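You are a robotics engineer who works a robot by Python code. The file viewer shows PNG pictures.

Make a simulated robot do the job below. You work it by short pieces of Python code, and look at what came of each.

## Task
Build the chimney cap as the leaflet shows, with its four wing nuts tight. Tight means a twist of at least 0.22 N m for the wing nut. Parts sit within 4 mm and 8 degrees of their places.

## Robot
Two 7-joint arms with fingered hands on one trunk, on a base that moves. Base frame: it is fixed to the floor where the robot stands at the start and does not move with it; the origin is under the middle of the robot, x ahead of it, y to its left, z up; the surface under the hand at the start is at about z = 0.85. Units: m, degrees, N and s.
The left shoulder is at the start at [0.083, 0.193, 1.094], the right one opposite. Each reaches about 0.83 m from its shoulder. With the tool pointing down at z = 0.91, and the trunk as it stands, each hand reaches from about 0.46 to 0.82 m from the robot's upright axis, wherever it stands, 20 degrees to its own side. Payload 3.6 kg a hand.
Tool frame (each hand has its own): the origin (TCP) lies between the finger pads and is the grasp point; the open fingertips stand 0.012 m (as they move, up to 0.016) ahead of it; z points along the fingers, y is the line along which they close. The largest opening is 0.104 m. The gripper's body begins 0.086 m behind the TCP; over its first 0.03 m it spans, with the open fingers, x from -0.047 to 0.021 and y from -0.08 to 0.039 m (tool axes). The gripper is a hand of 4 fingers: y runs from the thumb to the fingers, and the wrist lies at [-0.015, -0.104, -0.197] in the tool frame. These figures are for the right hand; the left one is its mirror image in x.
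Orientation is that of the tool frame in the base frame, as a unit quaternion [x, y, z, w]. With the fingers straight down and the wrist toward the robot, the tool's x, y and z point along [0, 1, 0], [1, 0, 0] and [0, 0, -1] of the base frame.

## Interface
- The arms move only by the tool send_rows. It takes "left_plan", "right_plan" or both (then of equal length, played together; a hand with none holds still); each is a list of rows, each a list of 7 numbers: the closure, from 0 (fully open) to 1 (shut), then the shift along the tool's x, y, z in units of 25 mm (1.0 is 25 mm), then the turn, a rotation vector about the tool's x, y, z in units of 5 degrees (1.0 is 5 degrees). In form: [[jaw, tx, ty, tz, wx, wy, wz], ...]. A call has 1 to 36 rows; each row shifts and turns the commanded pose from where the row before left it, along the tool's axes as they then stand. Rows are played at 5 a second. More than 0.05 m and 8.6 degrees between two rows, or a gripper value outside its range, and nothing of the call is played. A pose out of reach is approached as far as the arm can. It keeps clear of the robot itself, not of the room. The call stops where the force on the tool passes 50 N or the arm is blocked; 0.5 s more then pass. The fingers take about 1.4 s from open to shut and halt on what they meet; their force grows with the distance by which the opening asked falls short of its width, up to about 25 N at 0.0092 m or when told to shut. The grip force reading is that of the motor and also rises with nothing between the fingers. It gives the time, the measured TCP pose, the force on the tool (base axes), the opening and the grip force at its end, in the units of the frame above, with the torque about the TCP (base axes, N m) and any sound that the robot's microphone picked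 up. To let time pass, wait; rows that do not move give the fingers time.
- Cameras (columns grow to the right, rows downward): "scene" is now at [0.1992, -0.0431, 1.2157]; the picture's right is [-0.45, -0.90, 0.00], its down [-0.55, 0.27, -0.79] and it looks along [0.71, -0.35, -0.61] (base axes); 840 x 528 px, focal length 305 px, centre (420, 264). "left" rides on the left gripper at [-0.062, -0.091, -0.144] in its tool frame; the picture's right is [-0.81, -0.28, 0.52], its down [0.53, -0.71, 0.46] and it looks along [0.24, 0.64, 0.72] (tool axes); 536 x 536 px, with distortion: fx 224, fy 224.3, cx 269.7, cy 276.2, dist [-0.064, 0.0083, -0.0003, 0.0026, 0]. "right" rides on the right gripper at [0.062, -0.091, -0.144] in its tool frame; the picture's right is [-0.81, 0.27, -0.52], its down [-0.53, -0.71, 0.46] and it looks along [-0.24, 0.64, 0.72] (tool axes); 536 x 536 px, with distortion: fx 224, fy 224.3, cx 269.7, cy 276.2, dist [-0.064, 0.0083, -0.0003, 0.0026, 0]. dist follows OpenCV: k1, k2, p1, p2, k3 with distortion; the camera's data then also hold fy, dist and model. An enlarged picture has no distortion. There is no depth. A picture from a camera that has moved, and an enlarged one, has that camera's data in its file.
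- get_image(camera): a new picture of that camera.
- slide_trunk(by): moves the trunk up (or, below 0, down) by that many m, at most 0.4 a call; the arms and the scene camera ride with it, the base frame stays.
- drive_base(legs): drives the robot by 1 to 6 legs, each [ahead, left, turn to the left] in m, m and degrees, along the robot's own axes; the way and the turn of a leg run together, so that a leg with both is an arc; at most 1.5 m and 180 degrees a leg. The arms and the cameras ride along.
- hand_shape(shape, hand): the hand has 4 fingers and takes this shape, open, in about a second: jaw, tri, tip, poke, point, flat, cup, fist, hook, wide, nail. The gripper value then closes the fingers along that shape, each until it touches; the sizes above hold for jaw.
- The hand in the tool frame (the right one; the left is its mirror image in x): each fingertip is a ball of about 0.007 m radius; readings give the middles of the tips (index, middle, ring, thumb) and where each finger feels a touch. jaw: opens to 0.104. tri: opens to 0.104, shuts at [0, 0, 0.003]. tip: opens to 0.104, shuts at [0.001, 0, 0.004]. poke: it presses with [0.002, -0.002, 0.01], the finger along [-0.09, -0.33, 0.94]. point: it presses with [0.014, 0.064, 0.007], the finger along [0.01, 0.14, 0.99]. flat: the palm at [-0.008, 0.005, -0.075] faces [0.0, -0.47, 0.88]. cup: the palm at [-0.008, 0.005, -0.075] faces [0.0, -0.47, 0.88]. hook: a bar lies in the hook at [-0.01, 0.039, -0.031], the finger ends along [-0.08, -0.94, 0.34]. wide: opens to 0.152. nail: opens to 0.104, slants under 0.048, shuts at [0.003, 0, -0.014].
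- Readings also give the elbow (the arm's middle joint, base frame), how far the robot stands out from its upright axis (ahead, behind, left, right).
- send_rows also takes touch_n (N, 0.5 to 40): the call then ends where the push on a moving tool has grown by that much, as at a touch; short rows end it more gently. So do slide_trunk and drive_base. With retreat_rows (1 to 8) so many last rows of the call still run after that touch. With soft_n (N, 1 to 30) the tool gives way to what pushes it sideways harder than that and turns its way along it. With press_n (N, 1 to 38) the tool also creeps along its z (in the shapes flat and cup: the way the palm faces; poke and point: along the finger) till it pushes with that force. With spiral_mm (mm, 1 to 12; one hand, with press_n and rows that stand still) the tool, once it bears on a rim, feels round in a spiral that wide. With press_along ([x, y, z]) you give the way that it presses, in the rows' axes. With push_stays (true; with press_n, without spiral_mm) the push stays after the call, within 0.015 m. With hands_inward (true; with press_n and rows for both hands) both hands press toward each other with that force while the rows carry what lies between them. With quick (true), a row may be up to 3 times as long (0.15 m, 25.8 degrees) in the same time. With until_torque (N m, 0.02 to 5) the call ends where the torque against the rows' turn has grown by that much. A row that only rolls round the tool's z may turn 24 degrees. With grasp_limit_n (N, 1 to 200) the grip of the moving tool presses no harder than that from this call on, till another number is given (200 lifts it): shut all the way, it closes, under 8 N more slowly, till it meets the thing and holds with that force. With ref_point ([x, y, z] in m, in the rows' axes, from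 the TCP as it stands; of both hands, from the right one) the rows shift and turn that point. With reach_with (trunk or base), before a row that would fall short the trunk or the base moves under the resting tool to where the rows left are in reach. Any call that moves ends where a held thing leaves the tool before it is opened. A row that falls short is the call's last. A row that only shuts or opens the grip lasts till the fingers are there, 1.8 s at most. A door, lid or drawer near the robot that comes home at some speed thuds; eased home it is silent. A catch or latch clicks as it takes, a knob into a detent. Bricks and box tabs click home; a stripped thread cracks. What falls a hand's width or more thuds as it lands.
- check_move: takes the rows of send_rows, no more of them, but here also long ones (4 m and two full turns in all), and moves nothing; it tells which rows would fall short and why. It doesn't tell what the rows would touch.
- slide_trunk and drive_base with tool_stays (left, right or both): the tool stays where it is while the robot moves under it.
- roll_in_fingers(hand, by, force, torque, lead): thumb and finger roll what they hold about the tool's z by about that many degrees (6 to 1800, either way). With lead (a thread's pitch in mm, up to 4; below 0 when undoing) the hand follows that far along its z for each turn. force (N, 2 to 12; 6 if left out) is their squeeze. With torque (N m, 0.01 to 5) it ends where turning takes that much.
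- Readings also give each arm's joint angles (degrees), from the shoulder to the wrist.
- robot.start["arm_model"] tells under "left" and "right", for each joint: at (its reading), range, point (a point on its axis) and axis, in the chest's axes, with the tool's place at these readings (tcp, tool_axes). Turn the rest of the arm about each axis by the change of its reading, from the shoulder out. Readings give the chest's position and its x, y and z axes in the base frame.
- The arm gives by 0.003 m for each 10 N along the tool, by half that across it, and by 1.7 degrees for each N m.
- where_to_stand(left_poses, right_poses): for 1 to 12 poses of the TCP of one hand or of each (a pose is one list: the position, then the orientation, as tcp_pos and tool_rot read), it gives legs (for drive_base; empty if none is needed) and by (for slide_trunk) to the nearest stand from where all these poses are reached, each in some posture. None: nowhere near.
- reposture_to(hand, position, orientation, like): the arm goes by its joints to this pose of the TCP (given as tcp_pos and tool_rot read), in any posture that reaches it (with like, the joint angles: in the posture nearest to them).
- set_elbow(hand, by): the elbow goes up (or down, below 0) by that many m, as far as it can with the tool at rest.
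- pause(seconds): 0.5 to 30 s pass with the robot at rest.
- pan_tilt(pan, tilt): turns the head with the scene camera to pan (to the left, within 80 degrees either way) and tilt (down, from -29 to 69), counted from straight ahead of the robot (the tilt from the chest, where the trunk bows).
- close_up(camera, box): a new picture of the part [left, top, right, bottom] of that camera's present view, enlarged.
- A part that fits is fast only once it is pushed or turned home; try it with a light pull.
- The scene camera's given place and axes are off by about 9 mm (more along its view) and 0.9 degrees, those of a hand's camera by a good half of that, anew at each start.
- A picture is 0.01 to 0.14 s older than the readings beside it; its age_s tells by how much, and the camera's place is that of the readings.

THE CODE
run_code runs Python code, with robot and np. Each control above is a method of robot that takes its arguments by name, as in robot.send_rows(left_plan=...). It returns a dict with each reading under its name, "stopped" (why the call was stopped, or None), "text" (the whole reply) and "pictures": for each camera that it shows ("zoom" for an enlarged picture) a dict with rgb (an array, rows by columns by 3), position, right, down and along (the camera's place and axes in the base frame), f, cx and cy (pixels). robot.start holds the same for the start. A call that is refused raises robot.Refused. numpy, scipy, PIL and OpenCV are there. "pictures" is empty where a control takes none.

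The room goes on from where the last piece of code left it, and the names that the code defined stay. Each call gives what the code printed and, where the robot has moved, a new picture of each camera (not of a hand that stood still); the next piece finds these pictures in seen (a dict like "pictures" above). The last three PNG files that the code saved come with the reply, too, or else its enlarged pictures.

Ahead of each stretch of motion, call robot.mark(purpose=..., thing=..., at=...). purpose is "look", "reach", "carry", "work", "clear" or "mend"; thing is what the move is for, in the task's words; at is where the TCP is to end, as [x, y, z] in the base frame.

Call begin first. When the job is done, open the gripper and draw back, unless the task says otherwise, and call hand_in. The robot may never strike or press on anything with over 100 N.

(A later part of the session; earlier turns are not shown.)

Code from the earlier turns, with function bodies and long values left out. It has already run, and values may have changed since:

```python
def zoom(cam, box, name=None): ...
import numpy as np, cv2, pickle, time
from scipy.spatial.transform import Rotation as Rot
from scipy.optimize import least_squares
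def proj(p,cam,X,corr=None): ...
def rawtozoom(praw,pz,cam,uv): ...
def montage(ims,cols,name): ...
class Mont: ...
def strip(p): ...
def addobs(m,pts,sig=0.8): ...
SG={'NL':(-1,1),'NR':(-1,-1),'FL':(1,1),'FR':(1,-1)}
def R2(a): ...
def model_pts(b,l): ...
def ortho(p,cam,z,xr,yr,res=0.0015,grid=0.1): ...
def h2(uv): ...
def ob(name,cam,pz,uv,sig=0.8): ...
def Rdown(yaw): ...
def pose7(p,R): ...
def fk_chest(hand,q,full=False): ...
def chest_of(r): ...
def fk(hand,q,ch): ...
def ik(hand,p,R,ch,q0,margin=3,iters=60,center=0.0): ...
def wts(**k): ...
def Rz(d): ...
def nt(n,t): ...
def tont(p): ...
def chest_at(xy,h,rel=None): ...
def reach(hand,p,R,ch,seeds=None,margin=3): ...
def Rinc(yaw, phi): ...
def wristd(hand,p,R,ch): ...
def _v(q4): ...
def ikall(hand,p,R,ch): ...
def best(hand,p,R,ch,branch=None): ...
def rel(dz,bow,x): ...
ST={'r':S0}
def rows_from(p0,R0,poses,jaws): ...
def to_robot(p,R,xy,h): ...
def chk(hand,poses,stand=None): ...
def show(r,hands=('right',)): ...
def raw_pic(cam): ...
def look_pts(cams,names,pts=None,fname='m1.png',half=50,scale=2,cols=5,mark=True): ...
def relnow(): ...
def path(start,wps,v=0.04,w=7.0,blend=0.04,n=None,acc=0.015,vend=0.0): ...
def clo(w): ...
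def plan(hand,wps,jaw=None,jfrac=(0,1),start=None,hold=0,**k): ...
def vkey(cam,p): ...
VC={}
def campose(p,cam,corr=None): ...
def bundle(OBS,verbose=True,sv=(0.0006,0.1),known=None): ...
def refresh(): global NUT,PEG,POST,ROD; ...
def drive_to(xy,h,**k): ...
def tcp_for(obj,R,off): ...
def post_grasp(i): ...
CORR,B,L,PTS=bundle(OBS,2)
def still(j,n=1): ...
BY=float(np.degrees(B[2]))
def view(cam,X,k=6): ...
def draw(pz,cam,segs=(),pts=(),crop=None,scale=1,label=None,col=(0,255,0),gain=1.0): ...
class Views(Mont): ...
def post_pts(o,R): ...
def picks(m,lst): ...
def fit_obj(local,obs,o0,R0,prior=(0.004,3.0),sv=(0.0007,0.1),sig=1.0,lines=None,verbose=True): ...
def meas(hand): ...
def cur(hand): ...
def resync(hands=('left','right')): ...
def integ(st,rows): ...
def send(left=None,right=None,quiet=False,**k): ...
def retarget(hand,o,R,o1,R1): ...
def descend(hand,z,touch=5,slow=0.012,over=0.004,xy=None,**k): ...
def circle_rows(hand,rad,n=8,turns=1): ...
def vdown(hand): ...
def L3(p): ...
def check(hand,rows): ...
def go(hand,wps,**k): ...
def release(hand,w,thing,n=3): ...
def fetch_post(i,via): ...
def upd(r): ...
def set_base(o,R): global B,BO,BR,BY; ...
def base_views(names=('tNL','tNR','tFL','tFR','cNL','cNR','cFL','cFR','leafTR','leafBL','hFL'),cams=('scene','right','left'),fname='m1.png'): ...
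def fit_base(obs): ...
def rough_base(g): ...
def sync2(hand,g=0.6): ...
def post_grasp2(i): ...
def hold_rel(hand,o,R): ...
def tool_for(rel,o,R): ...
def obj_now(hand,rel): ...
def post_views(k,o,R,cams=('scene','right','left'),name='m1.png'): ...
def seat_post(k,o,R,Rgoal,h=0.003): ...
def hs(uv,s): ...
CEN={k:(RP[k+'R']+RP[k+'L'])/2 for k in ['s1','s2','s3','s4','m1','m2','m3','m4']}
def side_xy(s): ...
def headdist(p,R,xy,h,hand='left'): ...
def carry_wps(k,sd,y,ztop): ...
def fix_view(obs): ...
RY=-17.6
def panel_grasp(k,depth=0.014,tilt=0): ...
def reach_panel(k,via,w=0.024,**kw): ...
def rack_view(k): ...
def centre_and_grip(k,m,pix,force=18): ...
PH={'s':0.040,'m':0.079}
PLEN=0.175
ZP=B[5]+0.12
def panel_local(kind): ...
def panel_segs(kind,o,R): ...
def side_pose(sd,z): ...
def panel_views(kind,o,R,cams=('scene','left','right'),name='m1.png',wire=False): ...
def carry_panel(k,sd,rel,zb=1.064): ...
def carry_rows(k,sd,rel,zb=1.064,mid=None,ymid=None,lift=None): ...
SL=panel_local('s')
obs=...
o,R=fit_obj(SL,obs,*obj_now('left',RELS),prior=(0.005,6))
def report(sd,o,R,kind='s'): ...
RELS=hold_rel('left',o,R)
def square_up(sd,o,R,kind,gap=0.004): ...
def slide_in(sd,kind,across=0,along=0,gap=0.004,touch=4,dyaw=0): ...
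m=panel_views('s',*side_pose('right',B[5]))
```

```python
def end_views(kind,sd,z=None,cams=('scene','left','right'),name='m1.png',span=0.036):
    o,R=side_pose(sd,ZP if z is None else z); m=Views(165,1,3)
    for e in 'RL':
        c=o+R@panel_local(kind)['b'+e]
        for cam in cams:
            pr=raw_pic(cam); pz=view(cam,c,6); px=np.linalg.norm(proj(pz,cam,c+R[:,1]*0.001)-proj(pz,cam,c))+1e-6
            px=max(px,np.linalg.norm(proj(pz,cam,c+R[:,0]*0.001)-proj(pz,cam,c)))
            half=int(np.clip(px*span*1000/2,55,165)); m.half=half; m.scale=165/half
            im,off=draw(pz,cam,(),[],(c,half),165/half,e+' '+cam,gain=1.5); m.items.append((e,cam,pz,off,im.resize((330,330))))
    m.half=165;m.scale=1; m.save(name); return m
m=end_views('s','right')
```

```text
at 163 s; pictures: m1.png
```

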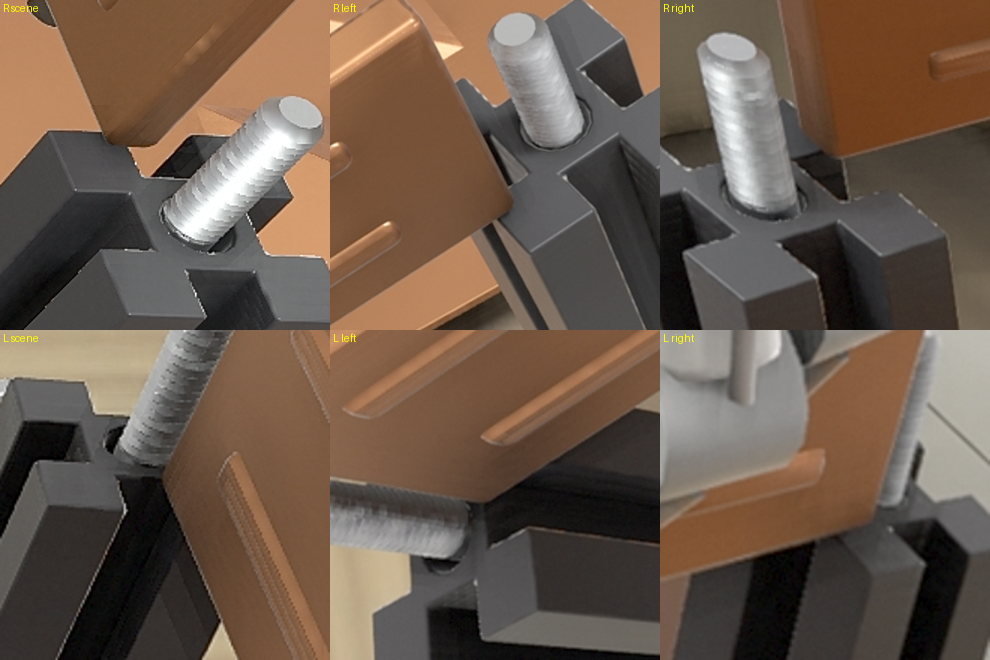

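```python
from scipy.ndimage import map_coordinates, gaussian_filter
def post_outline(sw=0.0034,sd_=0.0053,A=0.0115):
    q=[(A,-A),(A,-sw),(sd_,-sw),(sd_,sw),(A,sw)]; out=[]
    for i in range(4):
        Rq=R2(i*np.pi/2); out+=[np.r_[Rq@np.array(a),0] for a in q]
    return [(out[i],out[(i+1)%20]) for i in range(20)]
def edge_obs(pz,cam,segs,corr=None,rng_=6,step=6,trim=0.15,thr=2.0):
    """segs: world segments -> list of (seg index, fraction, found pixel, normal)"""
    img=pz.setdefault('_g',None)
    if img is None: img=pz['_g']=gaussian_filter(255*(pz['rgb']/255.)**0.7,(0.8,0.8,0))
    out=[]; H,W=img.shape[:2]
    for i,(a,b) in enumerate(segs):
        ua,ub=proj(pz,cam,a,corr),proj(pz,cam,b,corr); Lp=np.linalg.norm(ub-ua)
        if Lp<8: continue
        d=(ub-ua)/Lp; nrm=np.array([-d[1],d[0]]); ts=np.arange(-rng_,rng_+0.1,0.5)
        for s in np.linspace(trim,1-trim,int(np.clip(Lp/step,2,25))):
            c=proj(pz,cam,a+s*(b-a),corr)
            if not(rng_+3<c[0]<W-rng_-3 and rng_+3<c[1]<H-rng_-3): continue
            pr=0
            for k in (-2,0,2):
                P=c+k*d+ts[:,None]*nrm; pr=pr+np.stack([map_coordinates(img[...,ch],[P[:,1],P[:,0]],order=1) for ch in range(3)],1)/3
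            g=np.linalg.norm(np.gradient(pr,0.5,axis=0),axis=1); j=np.argmax(g*np.exp(-(ts/rng_)**2))
            if g[j]<thr or j in (0,len(ts)-1): continue
            out.append((i,s,c+ts[j]*nrm,nrm))
    return out
def fit_post_top(k,pics,shape=None,init=None,free_shape=False):
    x=np.r_[0,0,0,0.,0.0034,0.0053,0.0115] if shape is None else np.r_[0,0,0,0.,shape]
    o0=np.r_[PTS['t'+k][:2],ZP]; x=np.r_[x,np.zeros(6*len(pics))]; xs=x[4:7].copy()
    def world(x): 
        R=Rdown(BY+np.degrees(x[3])); return [(o0+x[:3]+R@a,o0+x[:3]+R@b) for a,b in post_outline(*x[4:7])]
    cr=lambda x,i,cam:{cam:CORR[cam]+x[7+6*i:13+6*i]}
    for it,rg in enumerate((12,7,4,3)):
        E=[edge_obs(pz,cam,world(x),cr(x,i,cam),rg) for i,(cam,pz,tip) in enumerate(pics)]
        def f(x):
            w=world(x); r=[]
            for i,(cam,pz,tip) in enumerate(pics):
                if E[i]:
                    X=np.array([w[j][0]+s*(w[j][1]-w[j][0]) for j,s,_,_ in E[i]]); U=proj(pz,cam,X,cr(x,i,cam))
                    r.append(np.einsum('ij,ij->i',U-np.array([e[2] for e in E[i]]),np.array([e[3] for e in E[i]])))
                if tip is not None: r.append(3*(proj(pz,cam,PTS['t'+k],cr(x,i,cam))-tip))
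                r.append(x[7+6*i:13+6*i]/(np.r_[[0.0011]*3,[0.002]*3]*(0.25 if cam=='scene' else 1)))
            return np.concatenate(r+[x[:3]/0.002,[x[3]/0.05],(x[4:7]-xs)/(0.001 if free_shape else 1e-6)])
        x=least_squares(f,x,x_scale=1e-3,loss='cauchy',f_scale=1.0).x
    return x,world(x),[cr(x,i,p[0]) for i,p in enumerate(pics)]
pics=[(m.items[i][1],m.items[i][2],m.pick(*t)[3]) for i,t in ((0,(302,112)),(1,(515,29)),(2,(730,47)))]
x,w,crs=fit_post_top('NR',pics,free_shape=True); print(x[:3]*1000,np.degrees(x[3]),x[4:7]*1000)
ims=[]
for (cam,pz,_),c in zip(pics,crs):
    VC[vkey(cam,pz)]=c[cam]-CORR[cam]
    ims.append(draw(pz,cam,w,[],(np.r_[PTS['tNR'][:2],ZP],110),2,gain=1.5)[0])
montage(ims,3,'m2.png')
```

```text
[-0.3938 -0.5206  0.3242] -0.6915956188566837 [ 3.6444  5.8967 11.8313]
at 163 s; pictures: m2.png
```

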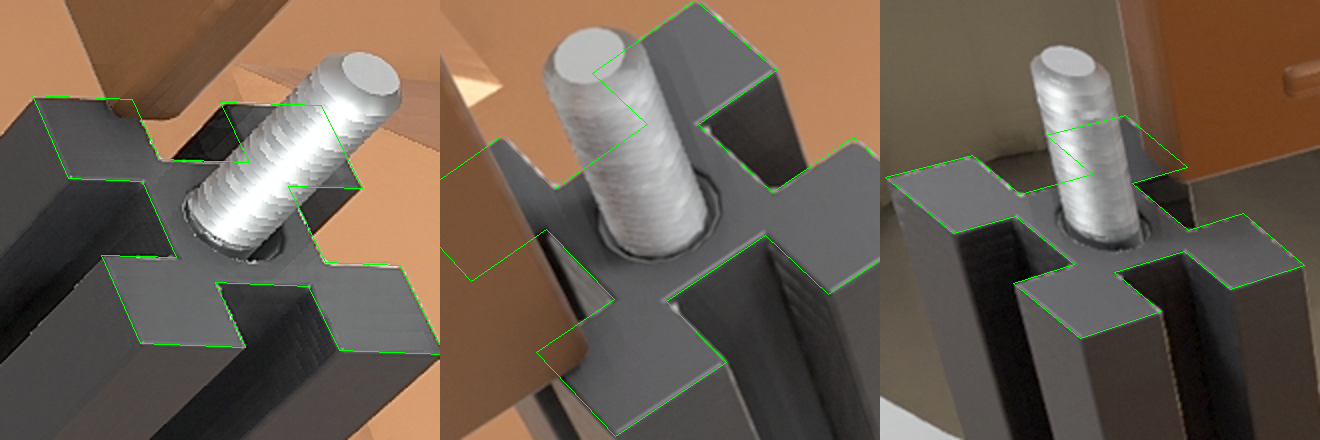

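```python
PSH=np.array([0.00365,0.0059,0.01183]); POUT=post_outline(*PSH)
PDIM={'s':np.array([0.175,0.005,0.040,0.001]),'m':np.array([0.175,0.005,0.079,0.0003])}
SPOST={'right':('NR','FR'),'left':('NL','FL'),'back':('FR','FL'),'front':('NR','NL')}
def box_sil(o,R,dim,eye,nsub=8):
    h=dim[:3]/2-dim[3]; c=o+R@np.array([0,0,-dim[2]/2]); e=R.T@(eye-c); out=[]
    for ax in range(3):
        a1,a2=[i for i in range(3) if i!=ax]
        for s1 in (1,-1):
            for s2 in (1,-1):
                out.append((ax,a1,a2,s1,s2)) if (s1*e[a1]>h[a1])!=(s2*e[a2]>h[a2]) else None
    return out
def box_segs(o,R,dim,eye,sil):
    h=dim[:3]/2-dim[3]; c=o+R@np.array([0,0,-dim[2]/2]); e=R.T@(eye-c); out=[]
    for ax,a1,a2,s1,s2 in sil:
        q=np.zeros(3); q[a1]=s1*h[a1]; q[a2]=s2*h[a2]; d=np.eye(3)[ax]; n=np.cross(d,e-q); n/=np.linalg.norm(n)
        if n[a1]*s1+n[a2]*s2<0: n=-n
        q=q+n*dim[3]
        for u,v in ([(-1,-0.8),(-0.8,-0.6),(0.6,0.8),(0.8,1)] if ax==0 else [(-1,0),(0,1)] if ax==2 else [(-1,1)]):
            out.append((c+R@(q+d*h[ax]*u),c+R@(q+d*h[ax]*v)))
    return out
PO={k:np.zeros(3) for k in SG}
def fine(kind,sd,o,R,cams=('scene','left','right'),name='m1.png',free=False,rgs=(14,9,5,3),pics=None):
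    ks=SPOST[sd]; dim0=PDIM[kind]
    if pics is None:
        pics=[]
        for e,k in zip('RL',ks):
            c=(o+R@panel_local(kind)['b'+e]+PTS['t'+k]-[0,0,0.012])/2
            for cam in cams: pics.append((cam,view(cam,c,6 if cam=='scene' else 5),k,c))
    off={c:16+6*i for i,c in enumerate(cams)}; x=np.zeros(16+6*len(cams))
    cr=lambda x,cam:{cam:CORR[cam]+x[off[cam]:off[cam]+6]}
    obj=lambda x:(o+x[:3],R@Rot.from_rotvec(x[3:6]).as_matrix(),dim0+np.r_[x[12:15],0])
    def segs(x,cam,pz,k,sil):
        i=6+3*ks.index(k); Rp=Rdown(BY+np.degrees(x[i+2])); op=np.r_[PTS['t'+k][:2]+x[i:i+2],ZP+0.0003]
        eye=campose(pz,cam)[0]; a=PTS['t'+k]; n=np.cross([0,0,1.],eye-a); n*=0.003/np.linalg.norm(n)
        S=[(op+Rp@a_,op+Rp@b_) for a_,b_ in POUT]+[(a+s*n-[0,0,0.003],a+s*n-[0,0,0.017]) for s in (1,-1)]
        return S+box_segs(*obj(x),eye,sil)
    def hidden(X,x,eye,j):
        oo,RR,dim=obj(x); c=oo+RR@np.array([0,0,-dim[2]/2]); T=np.linspace(0.002,0.08,80)[:,None]; P=X+T*(eye-X)/np.linalg.norm(eye-X)
        if j<22 and (np.abs((P-c)@RR)<dim[:3]/2+0.0004).all(1).any(): return True
        for k in ks:
            a=PTS['t'+k]
            if j not in (20,21) and ((np.linalg.norm(P[:,:2]-a[:2],axis=1)<0.0034)&(P[:,2]<a[2])&(P[:,2]>ZP)).any(): return True
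            Qp=np.abs((P-np.r_[a[:2],ZP])@BR)
            if j>=22 and ((Qp[:,:2].max(1)<0.012)&((Qp[:,:2].min(1)>0.0036)|(Qp[:,:2].max(1)<0.006))&(P[:,2]<ZP)).any(): return True
        return False
    for rg in rgs:
        E=[];SI=[]
        for cam,pz,k,c in pics:
            eye=campose(pz,cam)[0]; sil=box_sil(*obj(x),eye); S=segs(x,cam,pz,k,sil); SI.append(sil)
            ee=[e for e in edge_obs(pz,cam,S,cr(x,cam),rg,step=9) if not hidden(S[e[0]][0]+e[1]*(S[e[0]][1]-S[e[0]][0]),x,eye,e[0])]
            E.append([np.array([e[i] for e in ee]) for i in range(4)])
        def f(x):
            r=[]
            for (cam,pz,k,c),e,sil in zip(pics,E,SI):
                if len(e[0])==0: continue
                S=np.array(segs(x,cam,pz,k,sil)); X=S[e[0],0]+e[1][:,None]*(S[e[0],1]-S[e[0],0])
                r.append(np.einsum('ij,ij->i',proj(pz,cam,X,cr(x,cam))-e[2],e[3]))
            r=np.concatenate(r); sc=max(1.0,rg/5); r=np.sign(r)*sc*np.sqrt(np.log1p((r/sc)**2))*0.6
            pri=[x[:3]/0.004,x[3:6]/0.06,x[6:12]/np.tile([0.0006,0.0006,0.03],2),x[12:15]/(0.001 if free else 1e-5),[x[15]/1e-3]]
            pri+=[x[off[c]:off[c]+6]/(np.r_[[0.0011]*3,[0.002]*3]*(0.25 if c=='scene' else 1)) for c in cams]
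            return np.concatenate([r]+pri)
        x=least_squares(f,x,x_scale=1e-3,max_nfev=12).x
    oo,RR,dim=obj(x); ims=[]
    for (cam,pz,k,c),sil in zip(pics,SI):
        VC[vkey(cam,pz)]=cr(x,cam)[cam]-CORR[cam]
        ims.append(draw(pz,cam,segs(x,cam,pz,k,sil),[],(c,110),1.5,k+' '+cam,gain=1.4)[0])
    montage(ims,len(cams),name)
    o0,R0=side_pose(sd,ZP); res={}
    for j,(e,k) in enumerate(zip('RL',ks)):
        PO[k]=x[6+3*j:9+3*j].copy(); sx=-1 if e=='R' else 1
        slot=np.r_[PTS['t'+k][:2]+PO[k][:2],ZP+0.0003]-sx*Rz(np.degrees(PO[k][2]))@R0[:,0]*0.0076
        res[e]=R0.T@(oo+RR@np.array([sx*0.0875,0,0])-slot); res['slot'+e]=slot
    up=R0.T@RR[:,2]
    print('ends vs slots (along, across, depth mm): R',np.round(res['R']*1000,1),'L',np.round(res['L']*1000,1),'roll %.1f'%np.degrees(up[1]),'posts',[np.round(PO[k]*[1000,1000,57.3],1) for k in ks],'dim',dim if free else '')
    return oo,RR,res
o1,R1=side_pose('right',ZP+0.001); o1=o1+R1@np.array([0,0.0005,0]); R1=R1@Rot.from_euler('z',2.3,degrees=True).as_matrix()
t0=time.time(); o,R,res=fine('s','right',o1,R1,free=True); print(time.time()-t0)
```

```text
ends vs slots (along, across, depth mm): R [ 1.8 -3.9 -0.2] L [ 0.8  3.  -0.2] roll -1.1 posts [array([-0.3, -0.3, -0.6]), array([ 0.8,  0.3, -3.8])] dim [0.1755 0.0053 0.0398 0.001 ]
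23.98784828186035
at 163 s; pictures: m1.png
```

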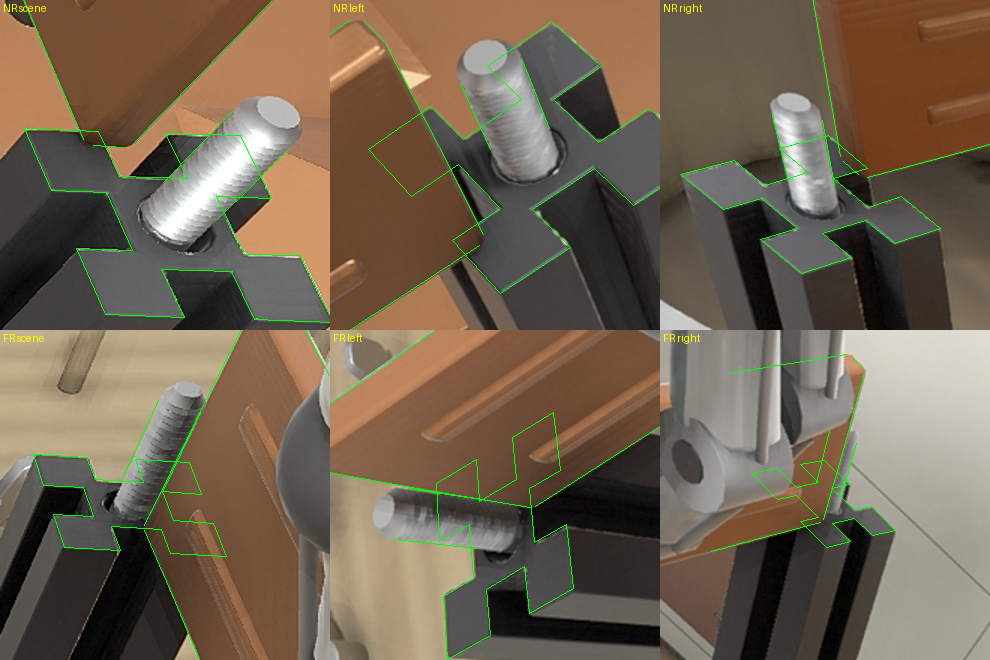

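```python
PDIM['s'][1]=0.0053
def slot_goal(sd,res,gap):
    a,b=res['slotR'],res['slotL']; d=b-a; yaw=np.degrees(np.arctan2(d[1],d[0]))-90
    return (a+b)/2+[0,0,gap],Rdown(yaw)
def trim(sd,o,R,res,gap=0.002,first_up=False):
    og,Rg=slot_goal(sd,res,gap); T=retarget('left',o,R,og,Rg); p,Rt=cur('left')
    wps=([(p+[0,0,gap+0.0005],Rt)] if first_up else [])+[T]
    send(left=plan('left',wps,v=0.005,w=1.5,acc=0.004,blend=0.001,hold=2))
    return og,Rg
robot.mark(purpose='mend',thing='slat',at=[0.495,-0.239,1.067])
og,Rg=trim('right',o,R,res,first_up=True)
o,R,res=fine('s','right',og,Rg)
```

```text
stopped: None clock 163.9 base [0.1387, 0.0922, -33.6] chest [0.1782, 0.0673, 1.2067]
left p [0.4951, -0.2387, 1.0659] yaw -107.7 z [ 0.018 -0.064 -0.998] F [-0.3, 1.3, -0.6] T [0.01, 0.0, -0.02] w 0.0007 grip 18.3 q [95.5, 17.2, -53.1, 101.2, 73.2, -82.3, -1.7]
   left_mean force : [-0.03, 0.13, -1.13]
   left_touch : [[-0.0102, -0.001, 0.0029], [0.0106, 0.0009, 0.0025], [0.0287, 0.0011, 0.001], [0.0004, -0.005, 0.0035]]
ends vs slots (along, across, depth mm): R [-1.6  1.  -4.1] L [-2.7  2.1  0.6] roll 3.4 posts [array([-0.4, -0.2, -0.6]), array([ 0.8,  0.3, -3.6])] dim
at 164 s; pictures: scene, m1.png
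```

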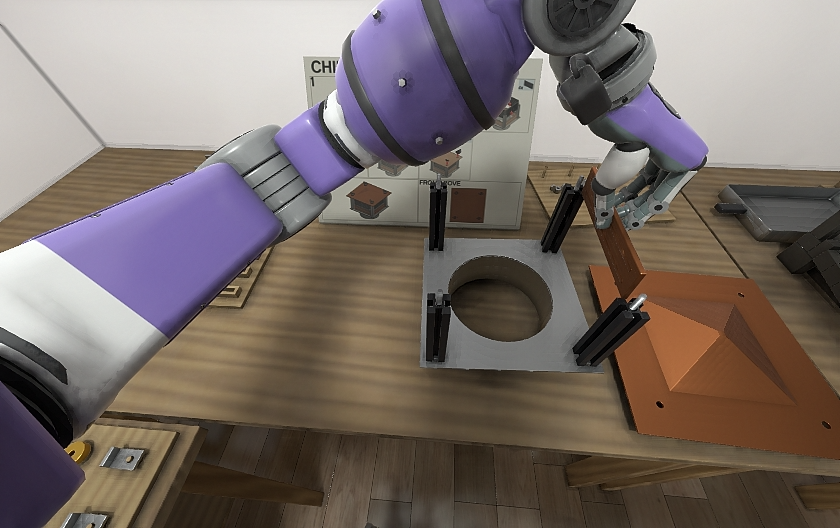

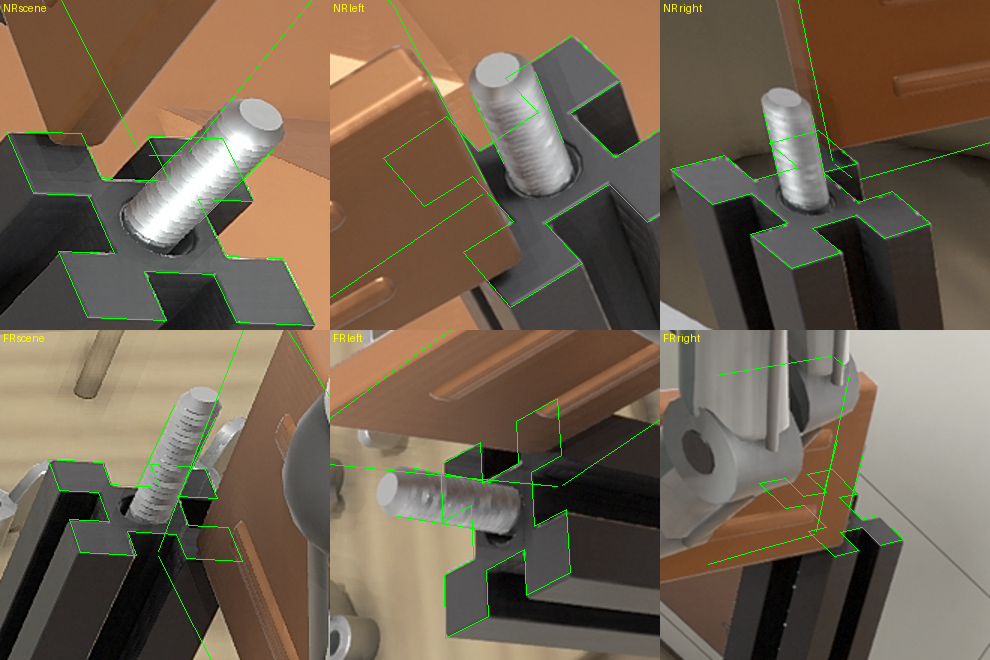

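```python
print(ST['r']['left_fingertips'])
o1=og+Rg@np.array([0,0.0007,0]); R1=Rg@Rot.from_euler('z',4.1,degrees=True).as_matrix()
o,R,res=fine('s','right',o1,R1,rgs=(20,14,9,5,3))
rel=hold_rel('left',o,R); print(rel[0],np.degrees(Rot.from_matrix(rel[1]).as_rotvec()))
zoom('scene',[575,170,700,260],'z2.png')
```

```text
[[-0.0099, 0.0047, 0.003], [0.0104, 0.0058, 0.0031], [0.0274, 0.0057, 0.0013], [-0.0003, -0.0105, 0.0025]]
ends vs slots (along, across, depth mm): R [ 0.3 -7.2 -2.8] L [-1.1  7.7 -0.4] roll 2.7 posts [array([-0.4, -0.1, -0.6]), array([ 0.6,  0.4, -4.2])] dim 
[ 0.0018 -0.0013  0.0281] [ 0.3599 -3.0283  2.381 ]
at 164 s; pictures: m1.png, z2.png
```

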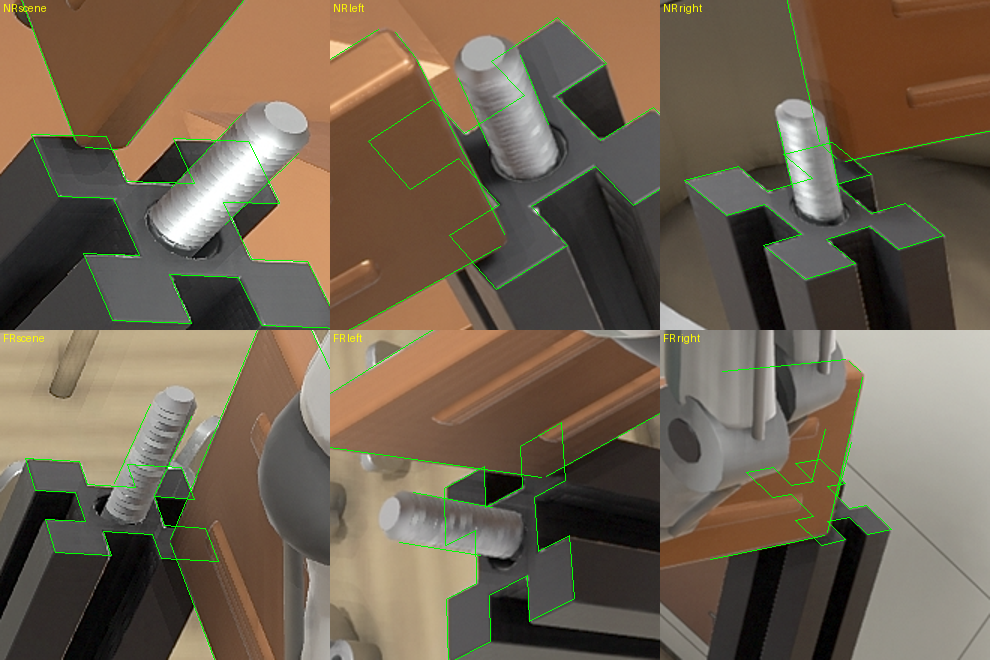

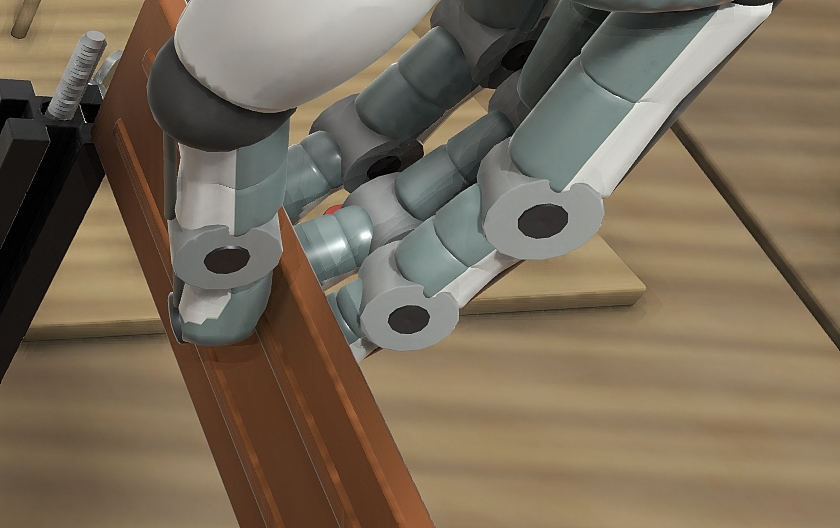

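```python
og,Rg=slot_goal('right',res,0.005); T=retarget('left',o,R,og,Rg); p,Rt=cur('left')
r=send(left=plan('left',[(p+[0,0,0.004],Rt),T],v=0.005,w=2,acc=0.004,blend=0.002,hold=5),grasp_limit_n=200); print(r['left_fingertips'])
m=panel_views('s',og,Rg)
```

```text
stopped: None clock 166.0 base [0.1387, 0.0922, -33.6] chest [0.1782, 0.0673, 1.2067]
left p [0.4938, -0.2402, 1.0701] yaw -102.5 z [ 0.048 -0.019 -0.999] F [-0.5, 0.7, -1.7] T [-0.01, 0.02, -0.02] w 0.0002 grip 25.0 q [97.6, 15.9, -54.7, 101.7, 69.8, -85.0, 5.0]
   left_mean force : [-0.09, 0.05, -1.14]
   left_touch : [[-0.0066, 0.0021, 0.0045], [0.0095, 0.0011, 0.0023], [0.0257, 0.0004, 0.0006], [-0.0002, -0.0042, 0.0036]]
[[-0.0064, 0.0061, 0.0043], [0.0107, 0.0065, 0.0021], [0.0269, 0.0053, 0.0], [-0.0004, -0.0094, 0.0025]]
at 166 s; pictures: scene, left, m1.png
```

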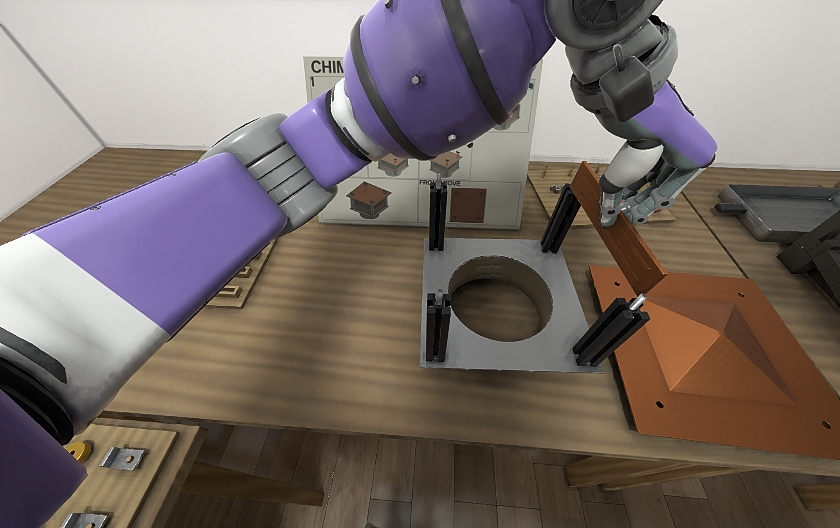

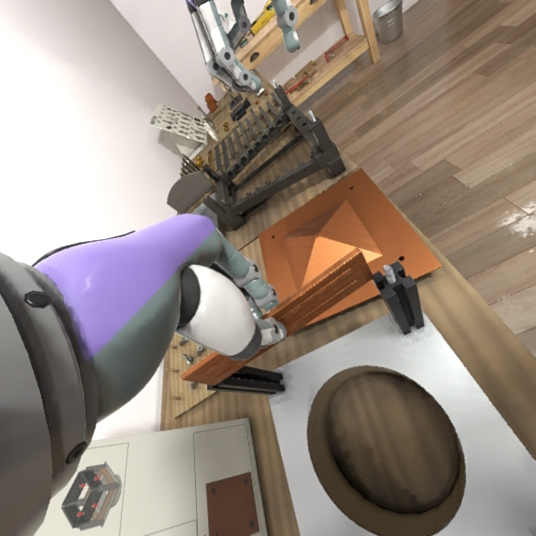

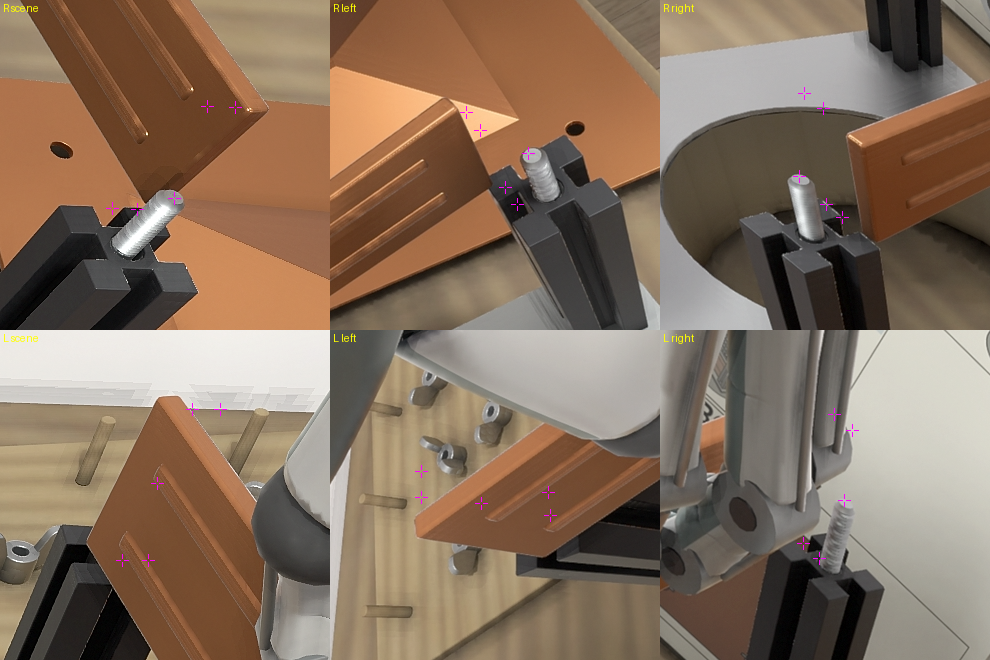

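```python
obs=picks(m,[('tR',(259,109)),('tR',(450,102)),('bRn',(492,190)),('tR',(855,137)),('bR',(866,234)),('tL',(167,397)),('bLn',(88,541)),('tL',(415,526)),('bLn',(545,557)),('tNR',(170,199)),('tNR',(532,155)),('tNR',(800,181))])
o,R=fit_obj(SL,obs,og,Rg,prior=(0.005,6)); o,R,res=fine('s','right',o,R)
rel=hold_rel('left',o,R); print(rel[0],np.degrees(Rot.from_matrix(rel[1]).as_rotvec()))
```

```text
res tR/s:1.1 tR/l:1.0 bRn/l:2.8 tR/r:2.0 bR/r:4.4 tL/s:2.9 bLn/s:5.8 tL/l:1.3 bLn/l:0.7 tNR/s:1.4 tNR/l:1.2 tNR/r:1.0
origin [ 0.5005 -0.24    1.0422] sd mm [0.3 0.3 0.4] yaw -98.80 z axis deg [2.  0.8] sd [0.4  0.18 0.16]
ends vs slots (along, across, depth mm): R [ 2.9  9.6 -2.5] L [  0.5 -10.5  -8.7] roll -1.3 posts [array([-0.5, -0.4, -0.6]), array([ 0.6,  0.3, -4.3])] dim 
[ 0.0044 -0.0019  0.0285] [ 1.7154 -0.9068 -3.9511]
at 166 s; pictures: m1.png
```

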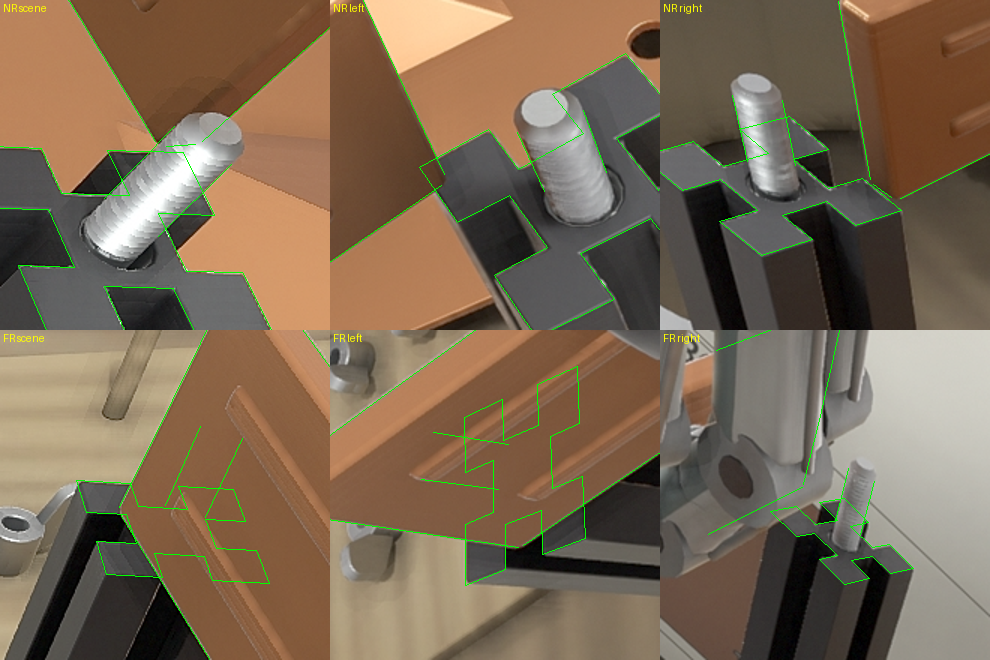

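```python
og,Rg=trim('right',o,R,res,gap=0.003); print(ST['r']['left_fingertips'])
o,R,res=fine('s','right',og,Rg,rgs=(20,14,9,5,3))
rel=hold_rel('left',o,R); print(rel[0],np.degrees(Rot.from_matrix(rel[1]).as_rotvec()))
```

```text
stopped: None clock 167.7 base [0.1387, 0.0922, -33.6] chest [0.1782, 0.0672, 1.2067]
left p [0.4925, -0.2397, 1.0662] yaw -109.0 z [ 0.011 -0.03  -0.999] F [0.2, 0.1, -1.0] T [0.01, -0.01, 0.03] w 0.0002 grip 25.1 q [96.3, 16.2, -53.2, 99.1, 74.9, -83.9, -3.3]
   left_mean force : [-0.22, -0.23, -0.84]
   left_touch : [[-0.0074, 0.0022, 0.0041], [0.0099, 0.0014, 0.0037], [0.0262, -0.0002, 0.0], [-0.0012, -0.004, 0.0028]]
[[-0.0064, 0.0061, 0.0043], [0.0107, 0.0065, 0.0021], [0.0269, 0.0053, 0.0], [-0.0004, -0.0094, 0.0025]]
ends vs slots (along, across, depth mm): R [ 0.8 -0.4 -1.6] L [-0.1 -0.8 -2.6] roll -0.3 posts [array([-0.4, -0.2, -0.6]), array([ 0.7,  0.4, -4.1])] dim 
[ 0.0052 -0.0032  0.0278] [ 1.751  -0.8062 -3.9636]
at 168 s; pictures: scene, left, m1.png
```

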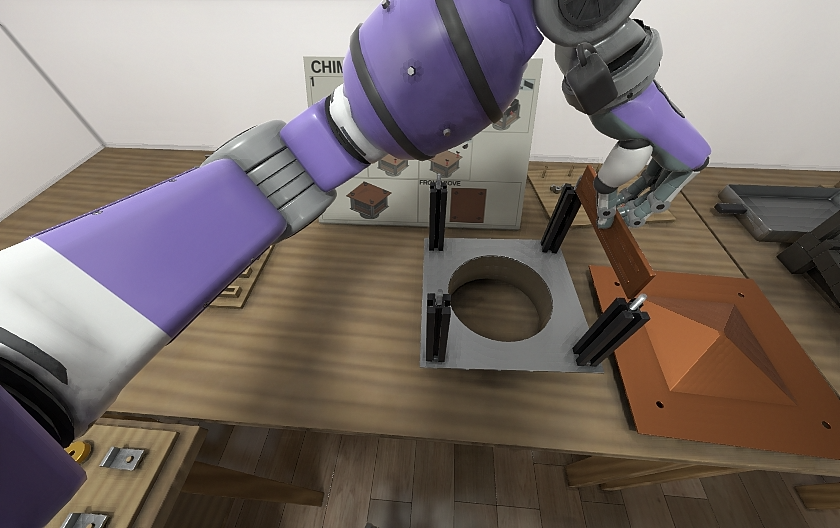

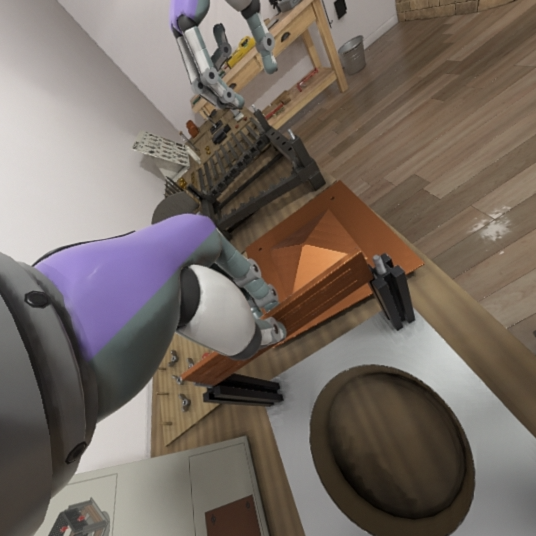

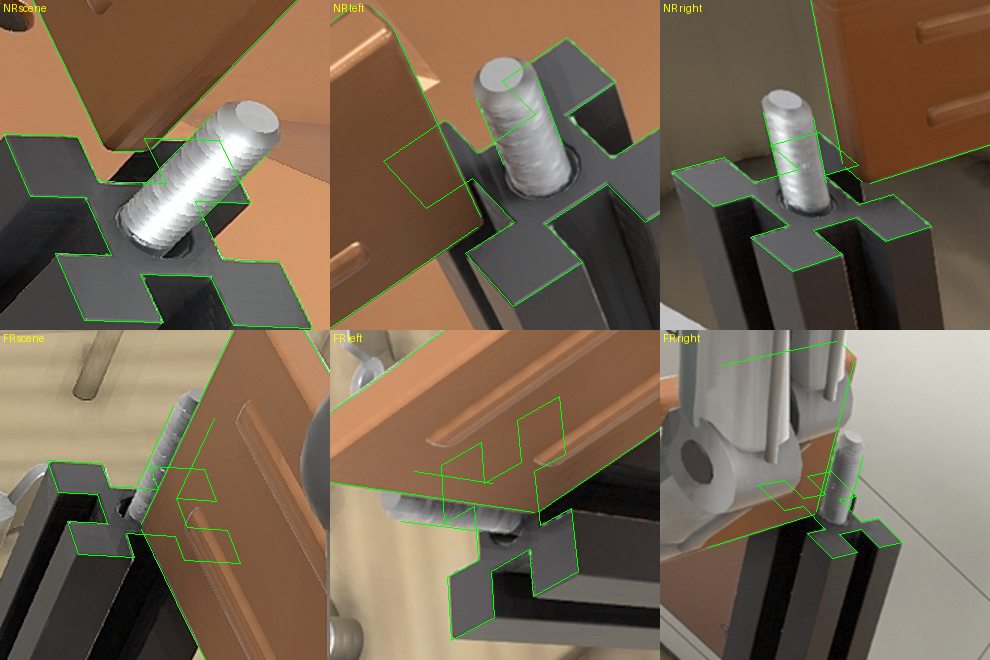

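```python
zs=slide_in('right','s',across=0.0005,along=-0.0003,gap=0.0021)
m=panel_views('s',*side_pose('right',max(B[5],B[5]+meas('left')[0][2]-zs)))
```

```text
stopped: stopped in row 34 (left hand): the force on the tool changed by as much as was asked; the commanded pose now lies on the row's line, as far along as the tool got clock 174.9 base [0.1387, 0.0922, -33.6] chest [0.1782, 0.0675, 1.2067]
left p [0.4923, -0.2404, 0.9447] yaw -109.0 z [ 0.013 -0.033 -0.999] F [0.2, 0.6, -0.3] T [-0.03, -0.04, -0.03] w 0.0002 grip 25.1 q [83.1, 18.5, -59.2, 99.2, 65.4, -73.0, -9.1]
   left_touch : [[-0.007, 0.0018, 0.0042], [0.0097, 0.0011, 0.0032], [0.0272, -0.0012, -0.0007], [-0.0002, -0.0043, 0.0018]]
   stopped in row 34 (left hand) : the force on the tool changed by as much as was asked; the commanded pose now lies on the row's line, as far along as the tool got
above seat -0.0004 elbow [0.5588, 0.1328, 1.0483]
at 175 s; pictures: scene, left, m1.png
```

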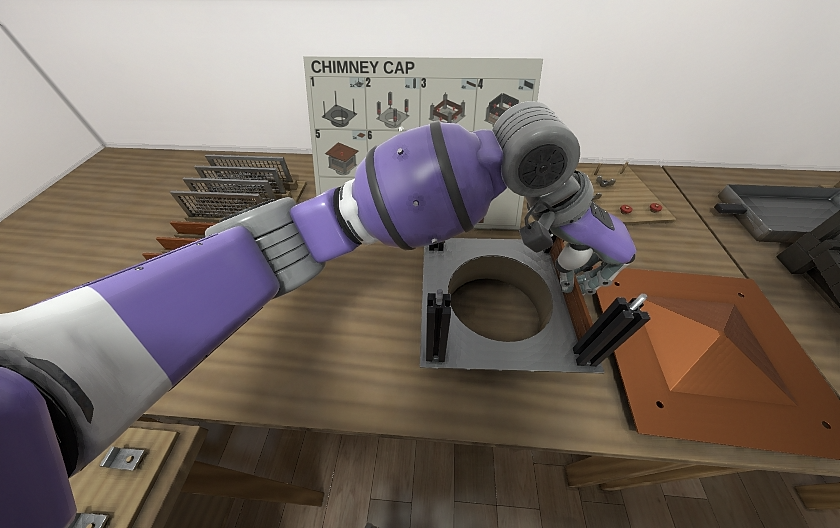

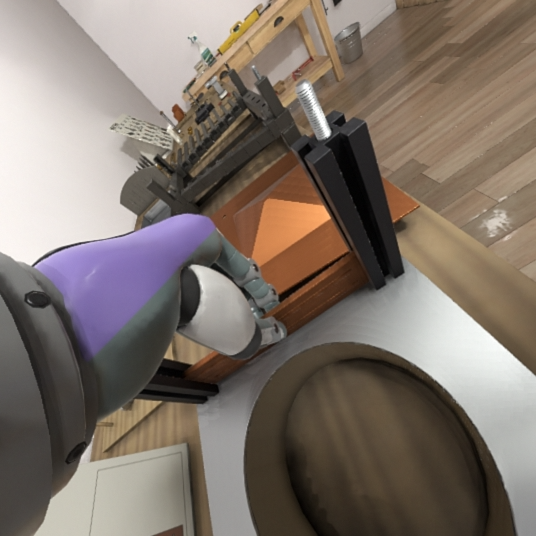

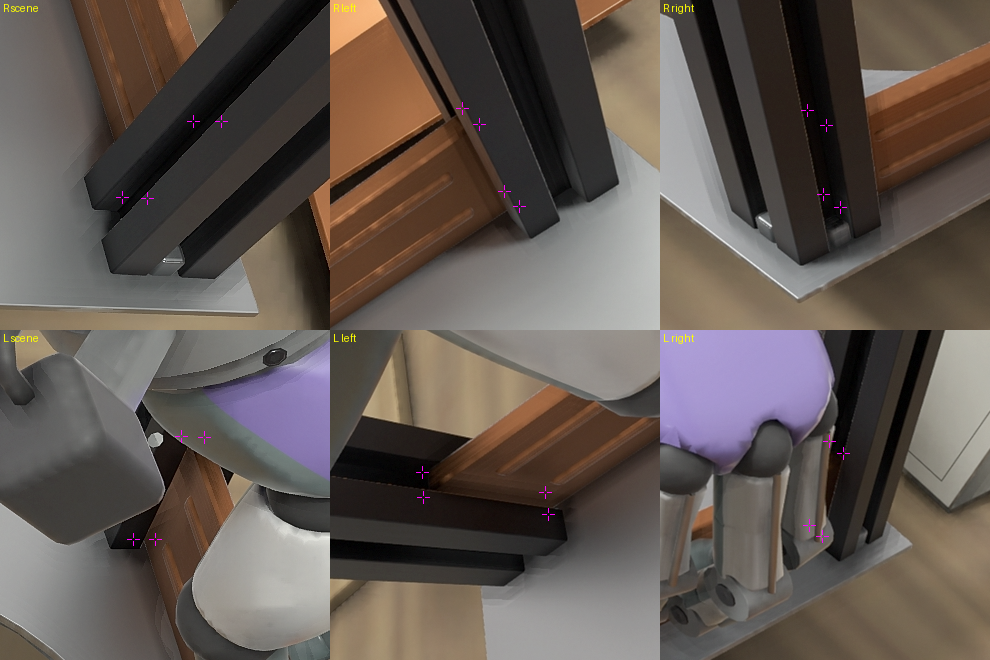

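```python
RELS=(np.array([0.0035,-0.002,0.0282]),Rot.from_rotvec(np.radians([1.0,-0.5,-4.0])).as_matrix())
RELM=(RELS[0]+[0,0,0.039],RELS[1])
def panel_grasp(k,tilt=0):
    kind=k[0]; rel=RELS if kind=='s' else RELM
    g,R=tool_for(rel,CEN[k]-[0,0,PH[kind]],Rdown(RY))
    if tilt: R=R@Rot.from_euler('x',-tilt,degrees=True).as_matrix()
    return g,R
def leave_panel(kind):
    p,Rt=cur('left'); robot.mark(purpose='clear',thing='slat' if kind=='s' else 'mesh panel',at=L3(np.r_[p[:2],1.10]))
    send(left=still(clo(0.024)),quiet=True); print('touch after opening',ST['r'].get('left_touch'))
    y=np.degrees(np.arctan2(Rt[1,1],Rt[0,1]))
    return [(np.r_[p[:2],1.105],Rt),((0.69,0.10,1.105),Rdown((y+RY-20)/2))]
g,R=reach_panel('s2',leave_panel('s')); print(ST['r']['left_elbow'])
m=rack_view('s2')
```

```text
touch after opening None
stopped: None clock 183.4 base [0.1387, 0.0922, -33.6] chest [0.1766, 0.0666, 1.208]
left p [0.733, 0.3318, 0.8894] yaw -21.6 z [ 0.018  0.005 -1.   ] F [0.0, -0.3, -0.3] T [-0.04, -0.02, 0.02] w 0.0245 grip 0.1 q [57.8, 109.0, -71.4, 109.5, 59.8, -15.8, 44.6]
   left_touch : [None, [0.0114, 0.043, -0.0076], None, None]
aim [0.7331 0.3303 0.8895] [[-0.0065, 0.0191, 0.0041], [0.0113, 0.019, 0.0035], [0.0278, 0.0195, 0.0001], [0.0, -0.0197, 0.0027]]
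[0.4412, 0.4878, 1.2673]
at 183 s; pictures: scene, left, m1.png
```

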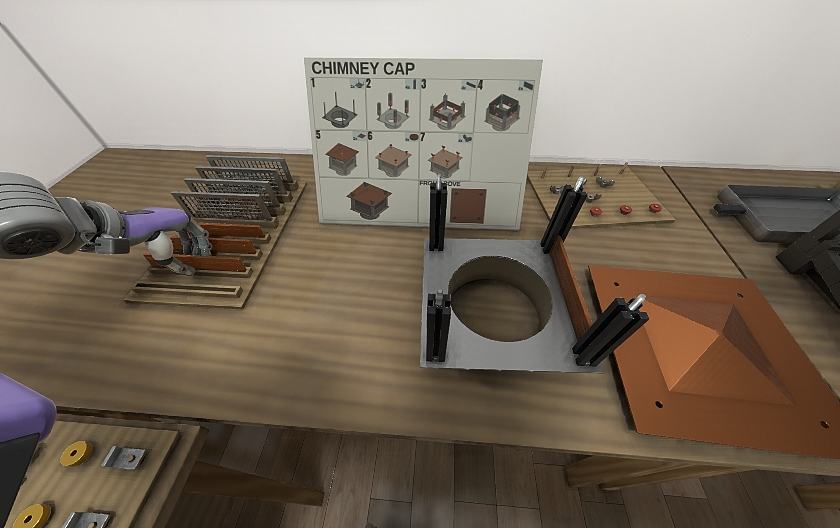

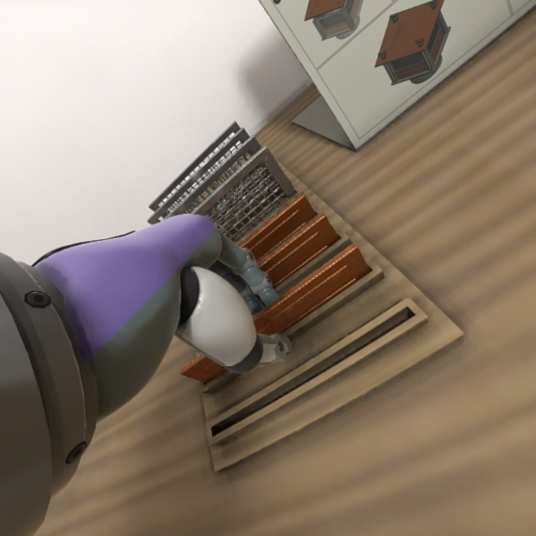

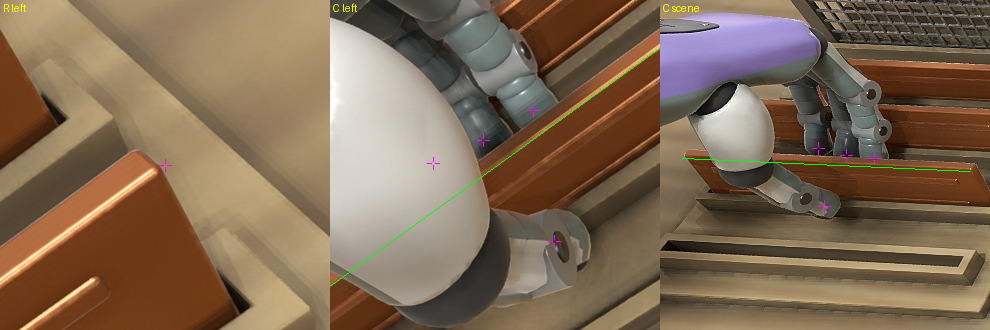

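```python
r=send(left=still(0.84)+still(0.9)+still(1.0,2)); print(r['left_fingertips'])
def carry_panel(k,sd,rel,zb=1.064,mid=None,ymid=None):
    rows,t=carry_rows(k,sd,rel,zb,mid,ymid)
    robot.mark(purpose='carry',thing='slat' if k[0]=='s' else 'mesh panel',at=L3(t-[0,0,zb-B[5]-(0 if k[0]=='s' else 0.04)]))
    if not check('left',rows): raise RuntimeError('reach')
    r=send(left=rows); assert not r['stopped']; print(r['left_fingertips'],r['left_elbow']); return r
r=carry_panel('s2','back',RELS,mid=(0.70,0.12,1.105),ymid=-35)
m=panel_views('s',*obj_now('left',RELS))
```

```text
stopped: None clock 185.9 base [0.1387, 0.0922, -33.6] chest [0.1767, 0.0665, 1.208]
left p [0.7325, 0.3313, 0.8895] yaw -21.9 z [ 0.017  0.007 -1.   ] F [-0.3, 1.0, 0.2] T [0.01, 0.02, -0.12] w 0.0 grip 25.2 q [57.8, 108.9, -71.4, 109.4, 59.8, -15.7, 44.6]
   left_mean force : [-0.39, -0.17, 0.31]
   left_touch : [[-0.0046, 0.0015, 0.004], [0.0104, 0.0011, 0.0033], [0.0269, 0.0, 0.0003], [-0.0004, -0.0037, 0.003]]
[[-0.0055, 0.0059, 0.004], [0.01, 0.0054, 0.0029], [0.0269, 0.0047, -0.0004], [-0.0013, -0.0082, 0.0025]]
stopped: None clock 192.1 base [0.1387, 0.0922, -33.6] chest [0.1795, 0.0658, 1.2026]
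left p [0.6178, -0.1799, 1.0936] yaw -19.6 z [ 0.017 -0.    -1.   ] F [-0.1, -1.0, -0.3] T [0.0, 0.03, 0.0] w 0.0 grip 25.4 q [124.1, 25.1, -82.4, 102.4, 61.1, -98.9, 86.3]
   left_mean force : [0.02, -0.42, -0.82]
   left_touch : [[-0.0071, 0.0028, 0.0042], [0.0103, 0.0008, 0.0024], [0.0264, -0.0018, -0.0008], [-0.0004, -0.0033, 0.0032]]
[[-0.0069, 0.0072, 0.0039], [0.0102, 0.005, 0.003], [0.0274, 0.0032, -0.0014], [-0.0013, -0.0082, 0.0025]] [0.603, 0.1435, 1.2411]
at 192 s; pictures: scene, left, m1.png
```

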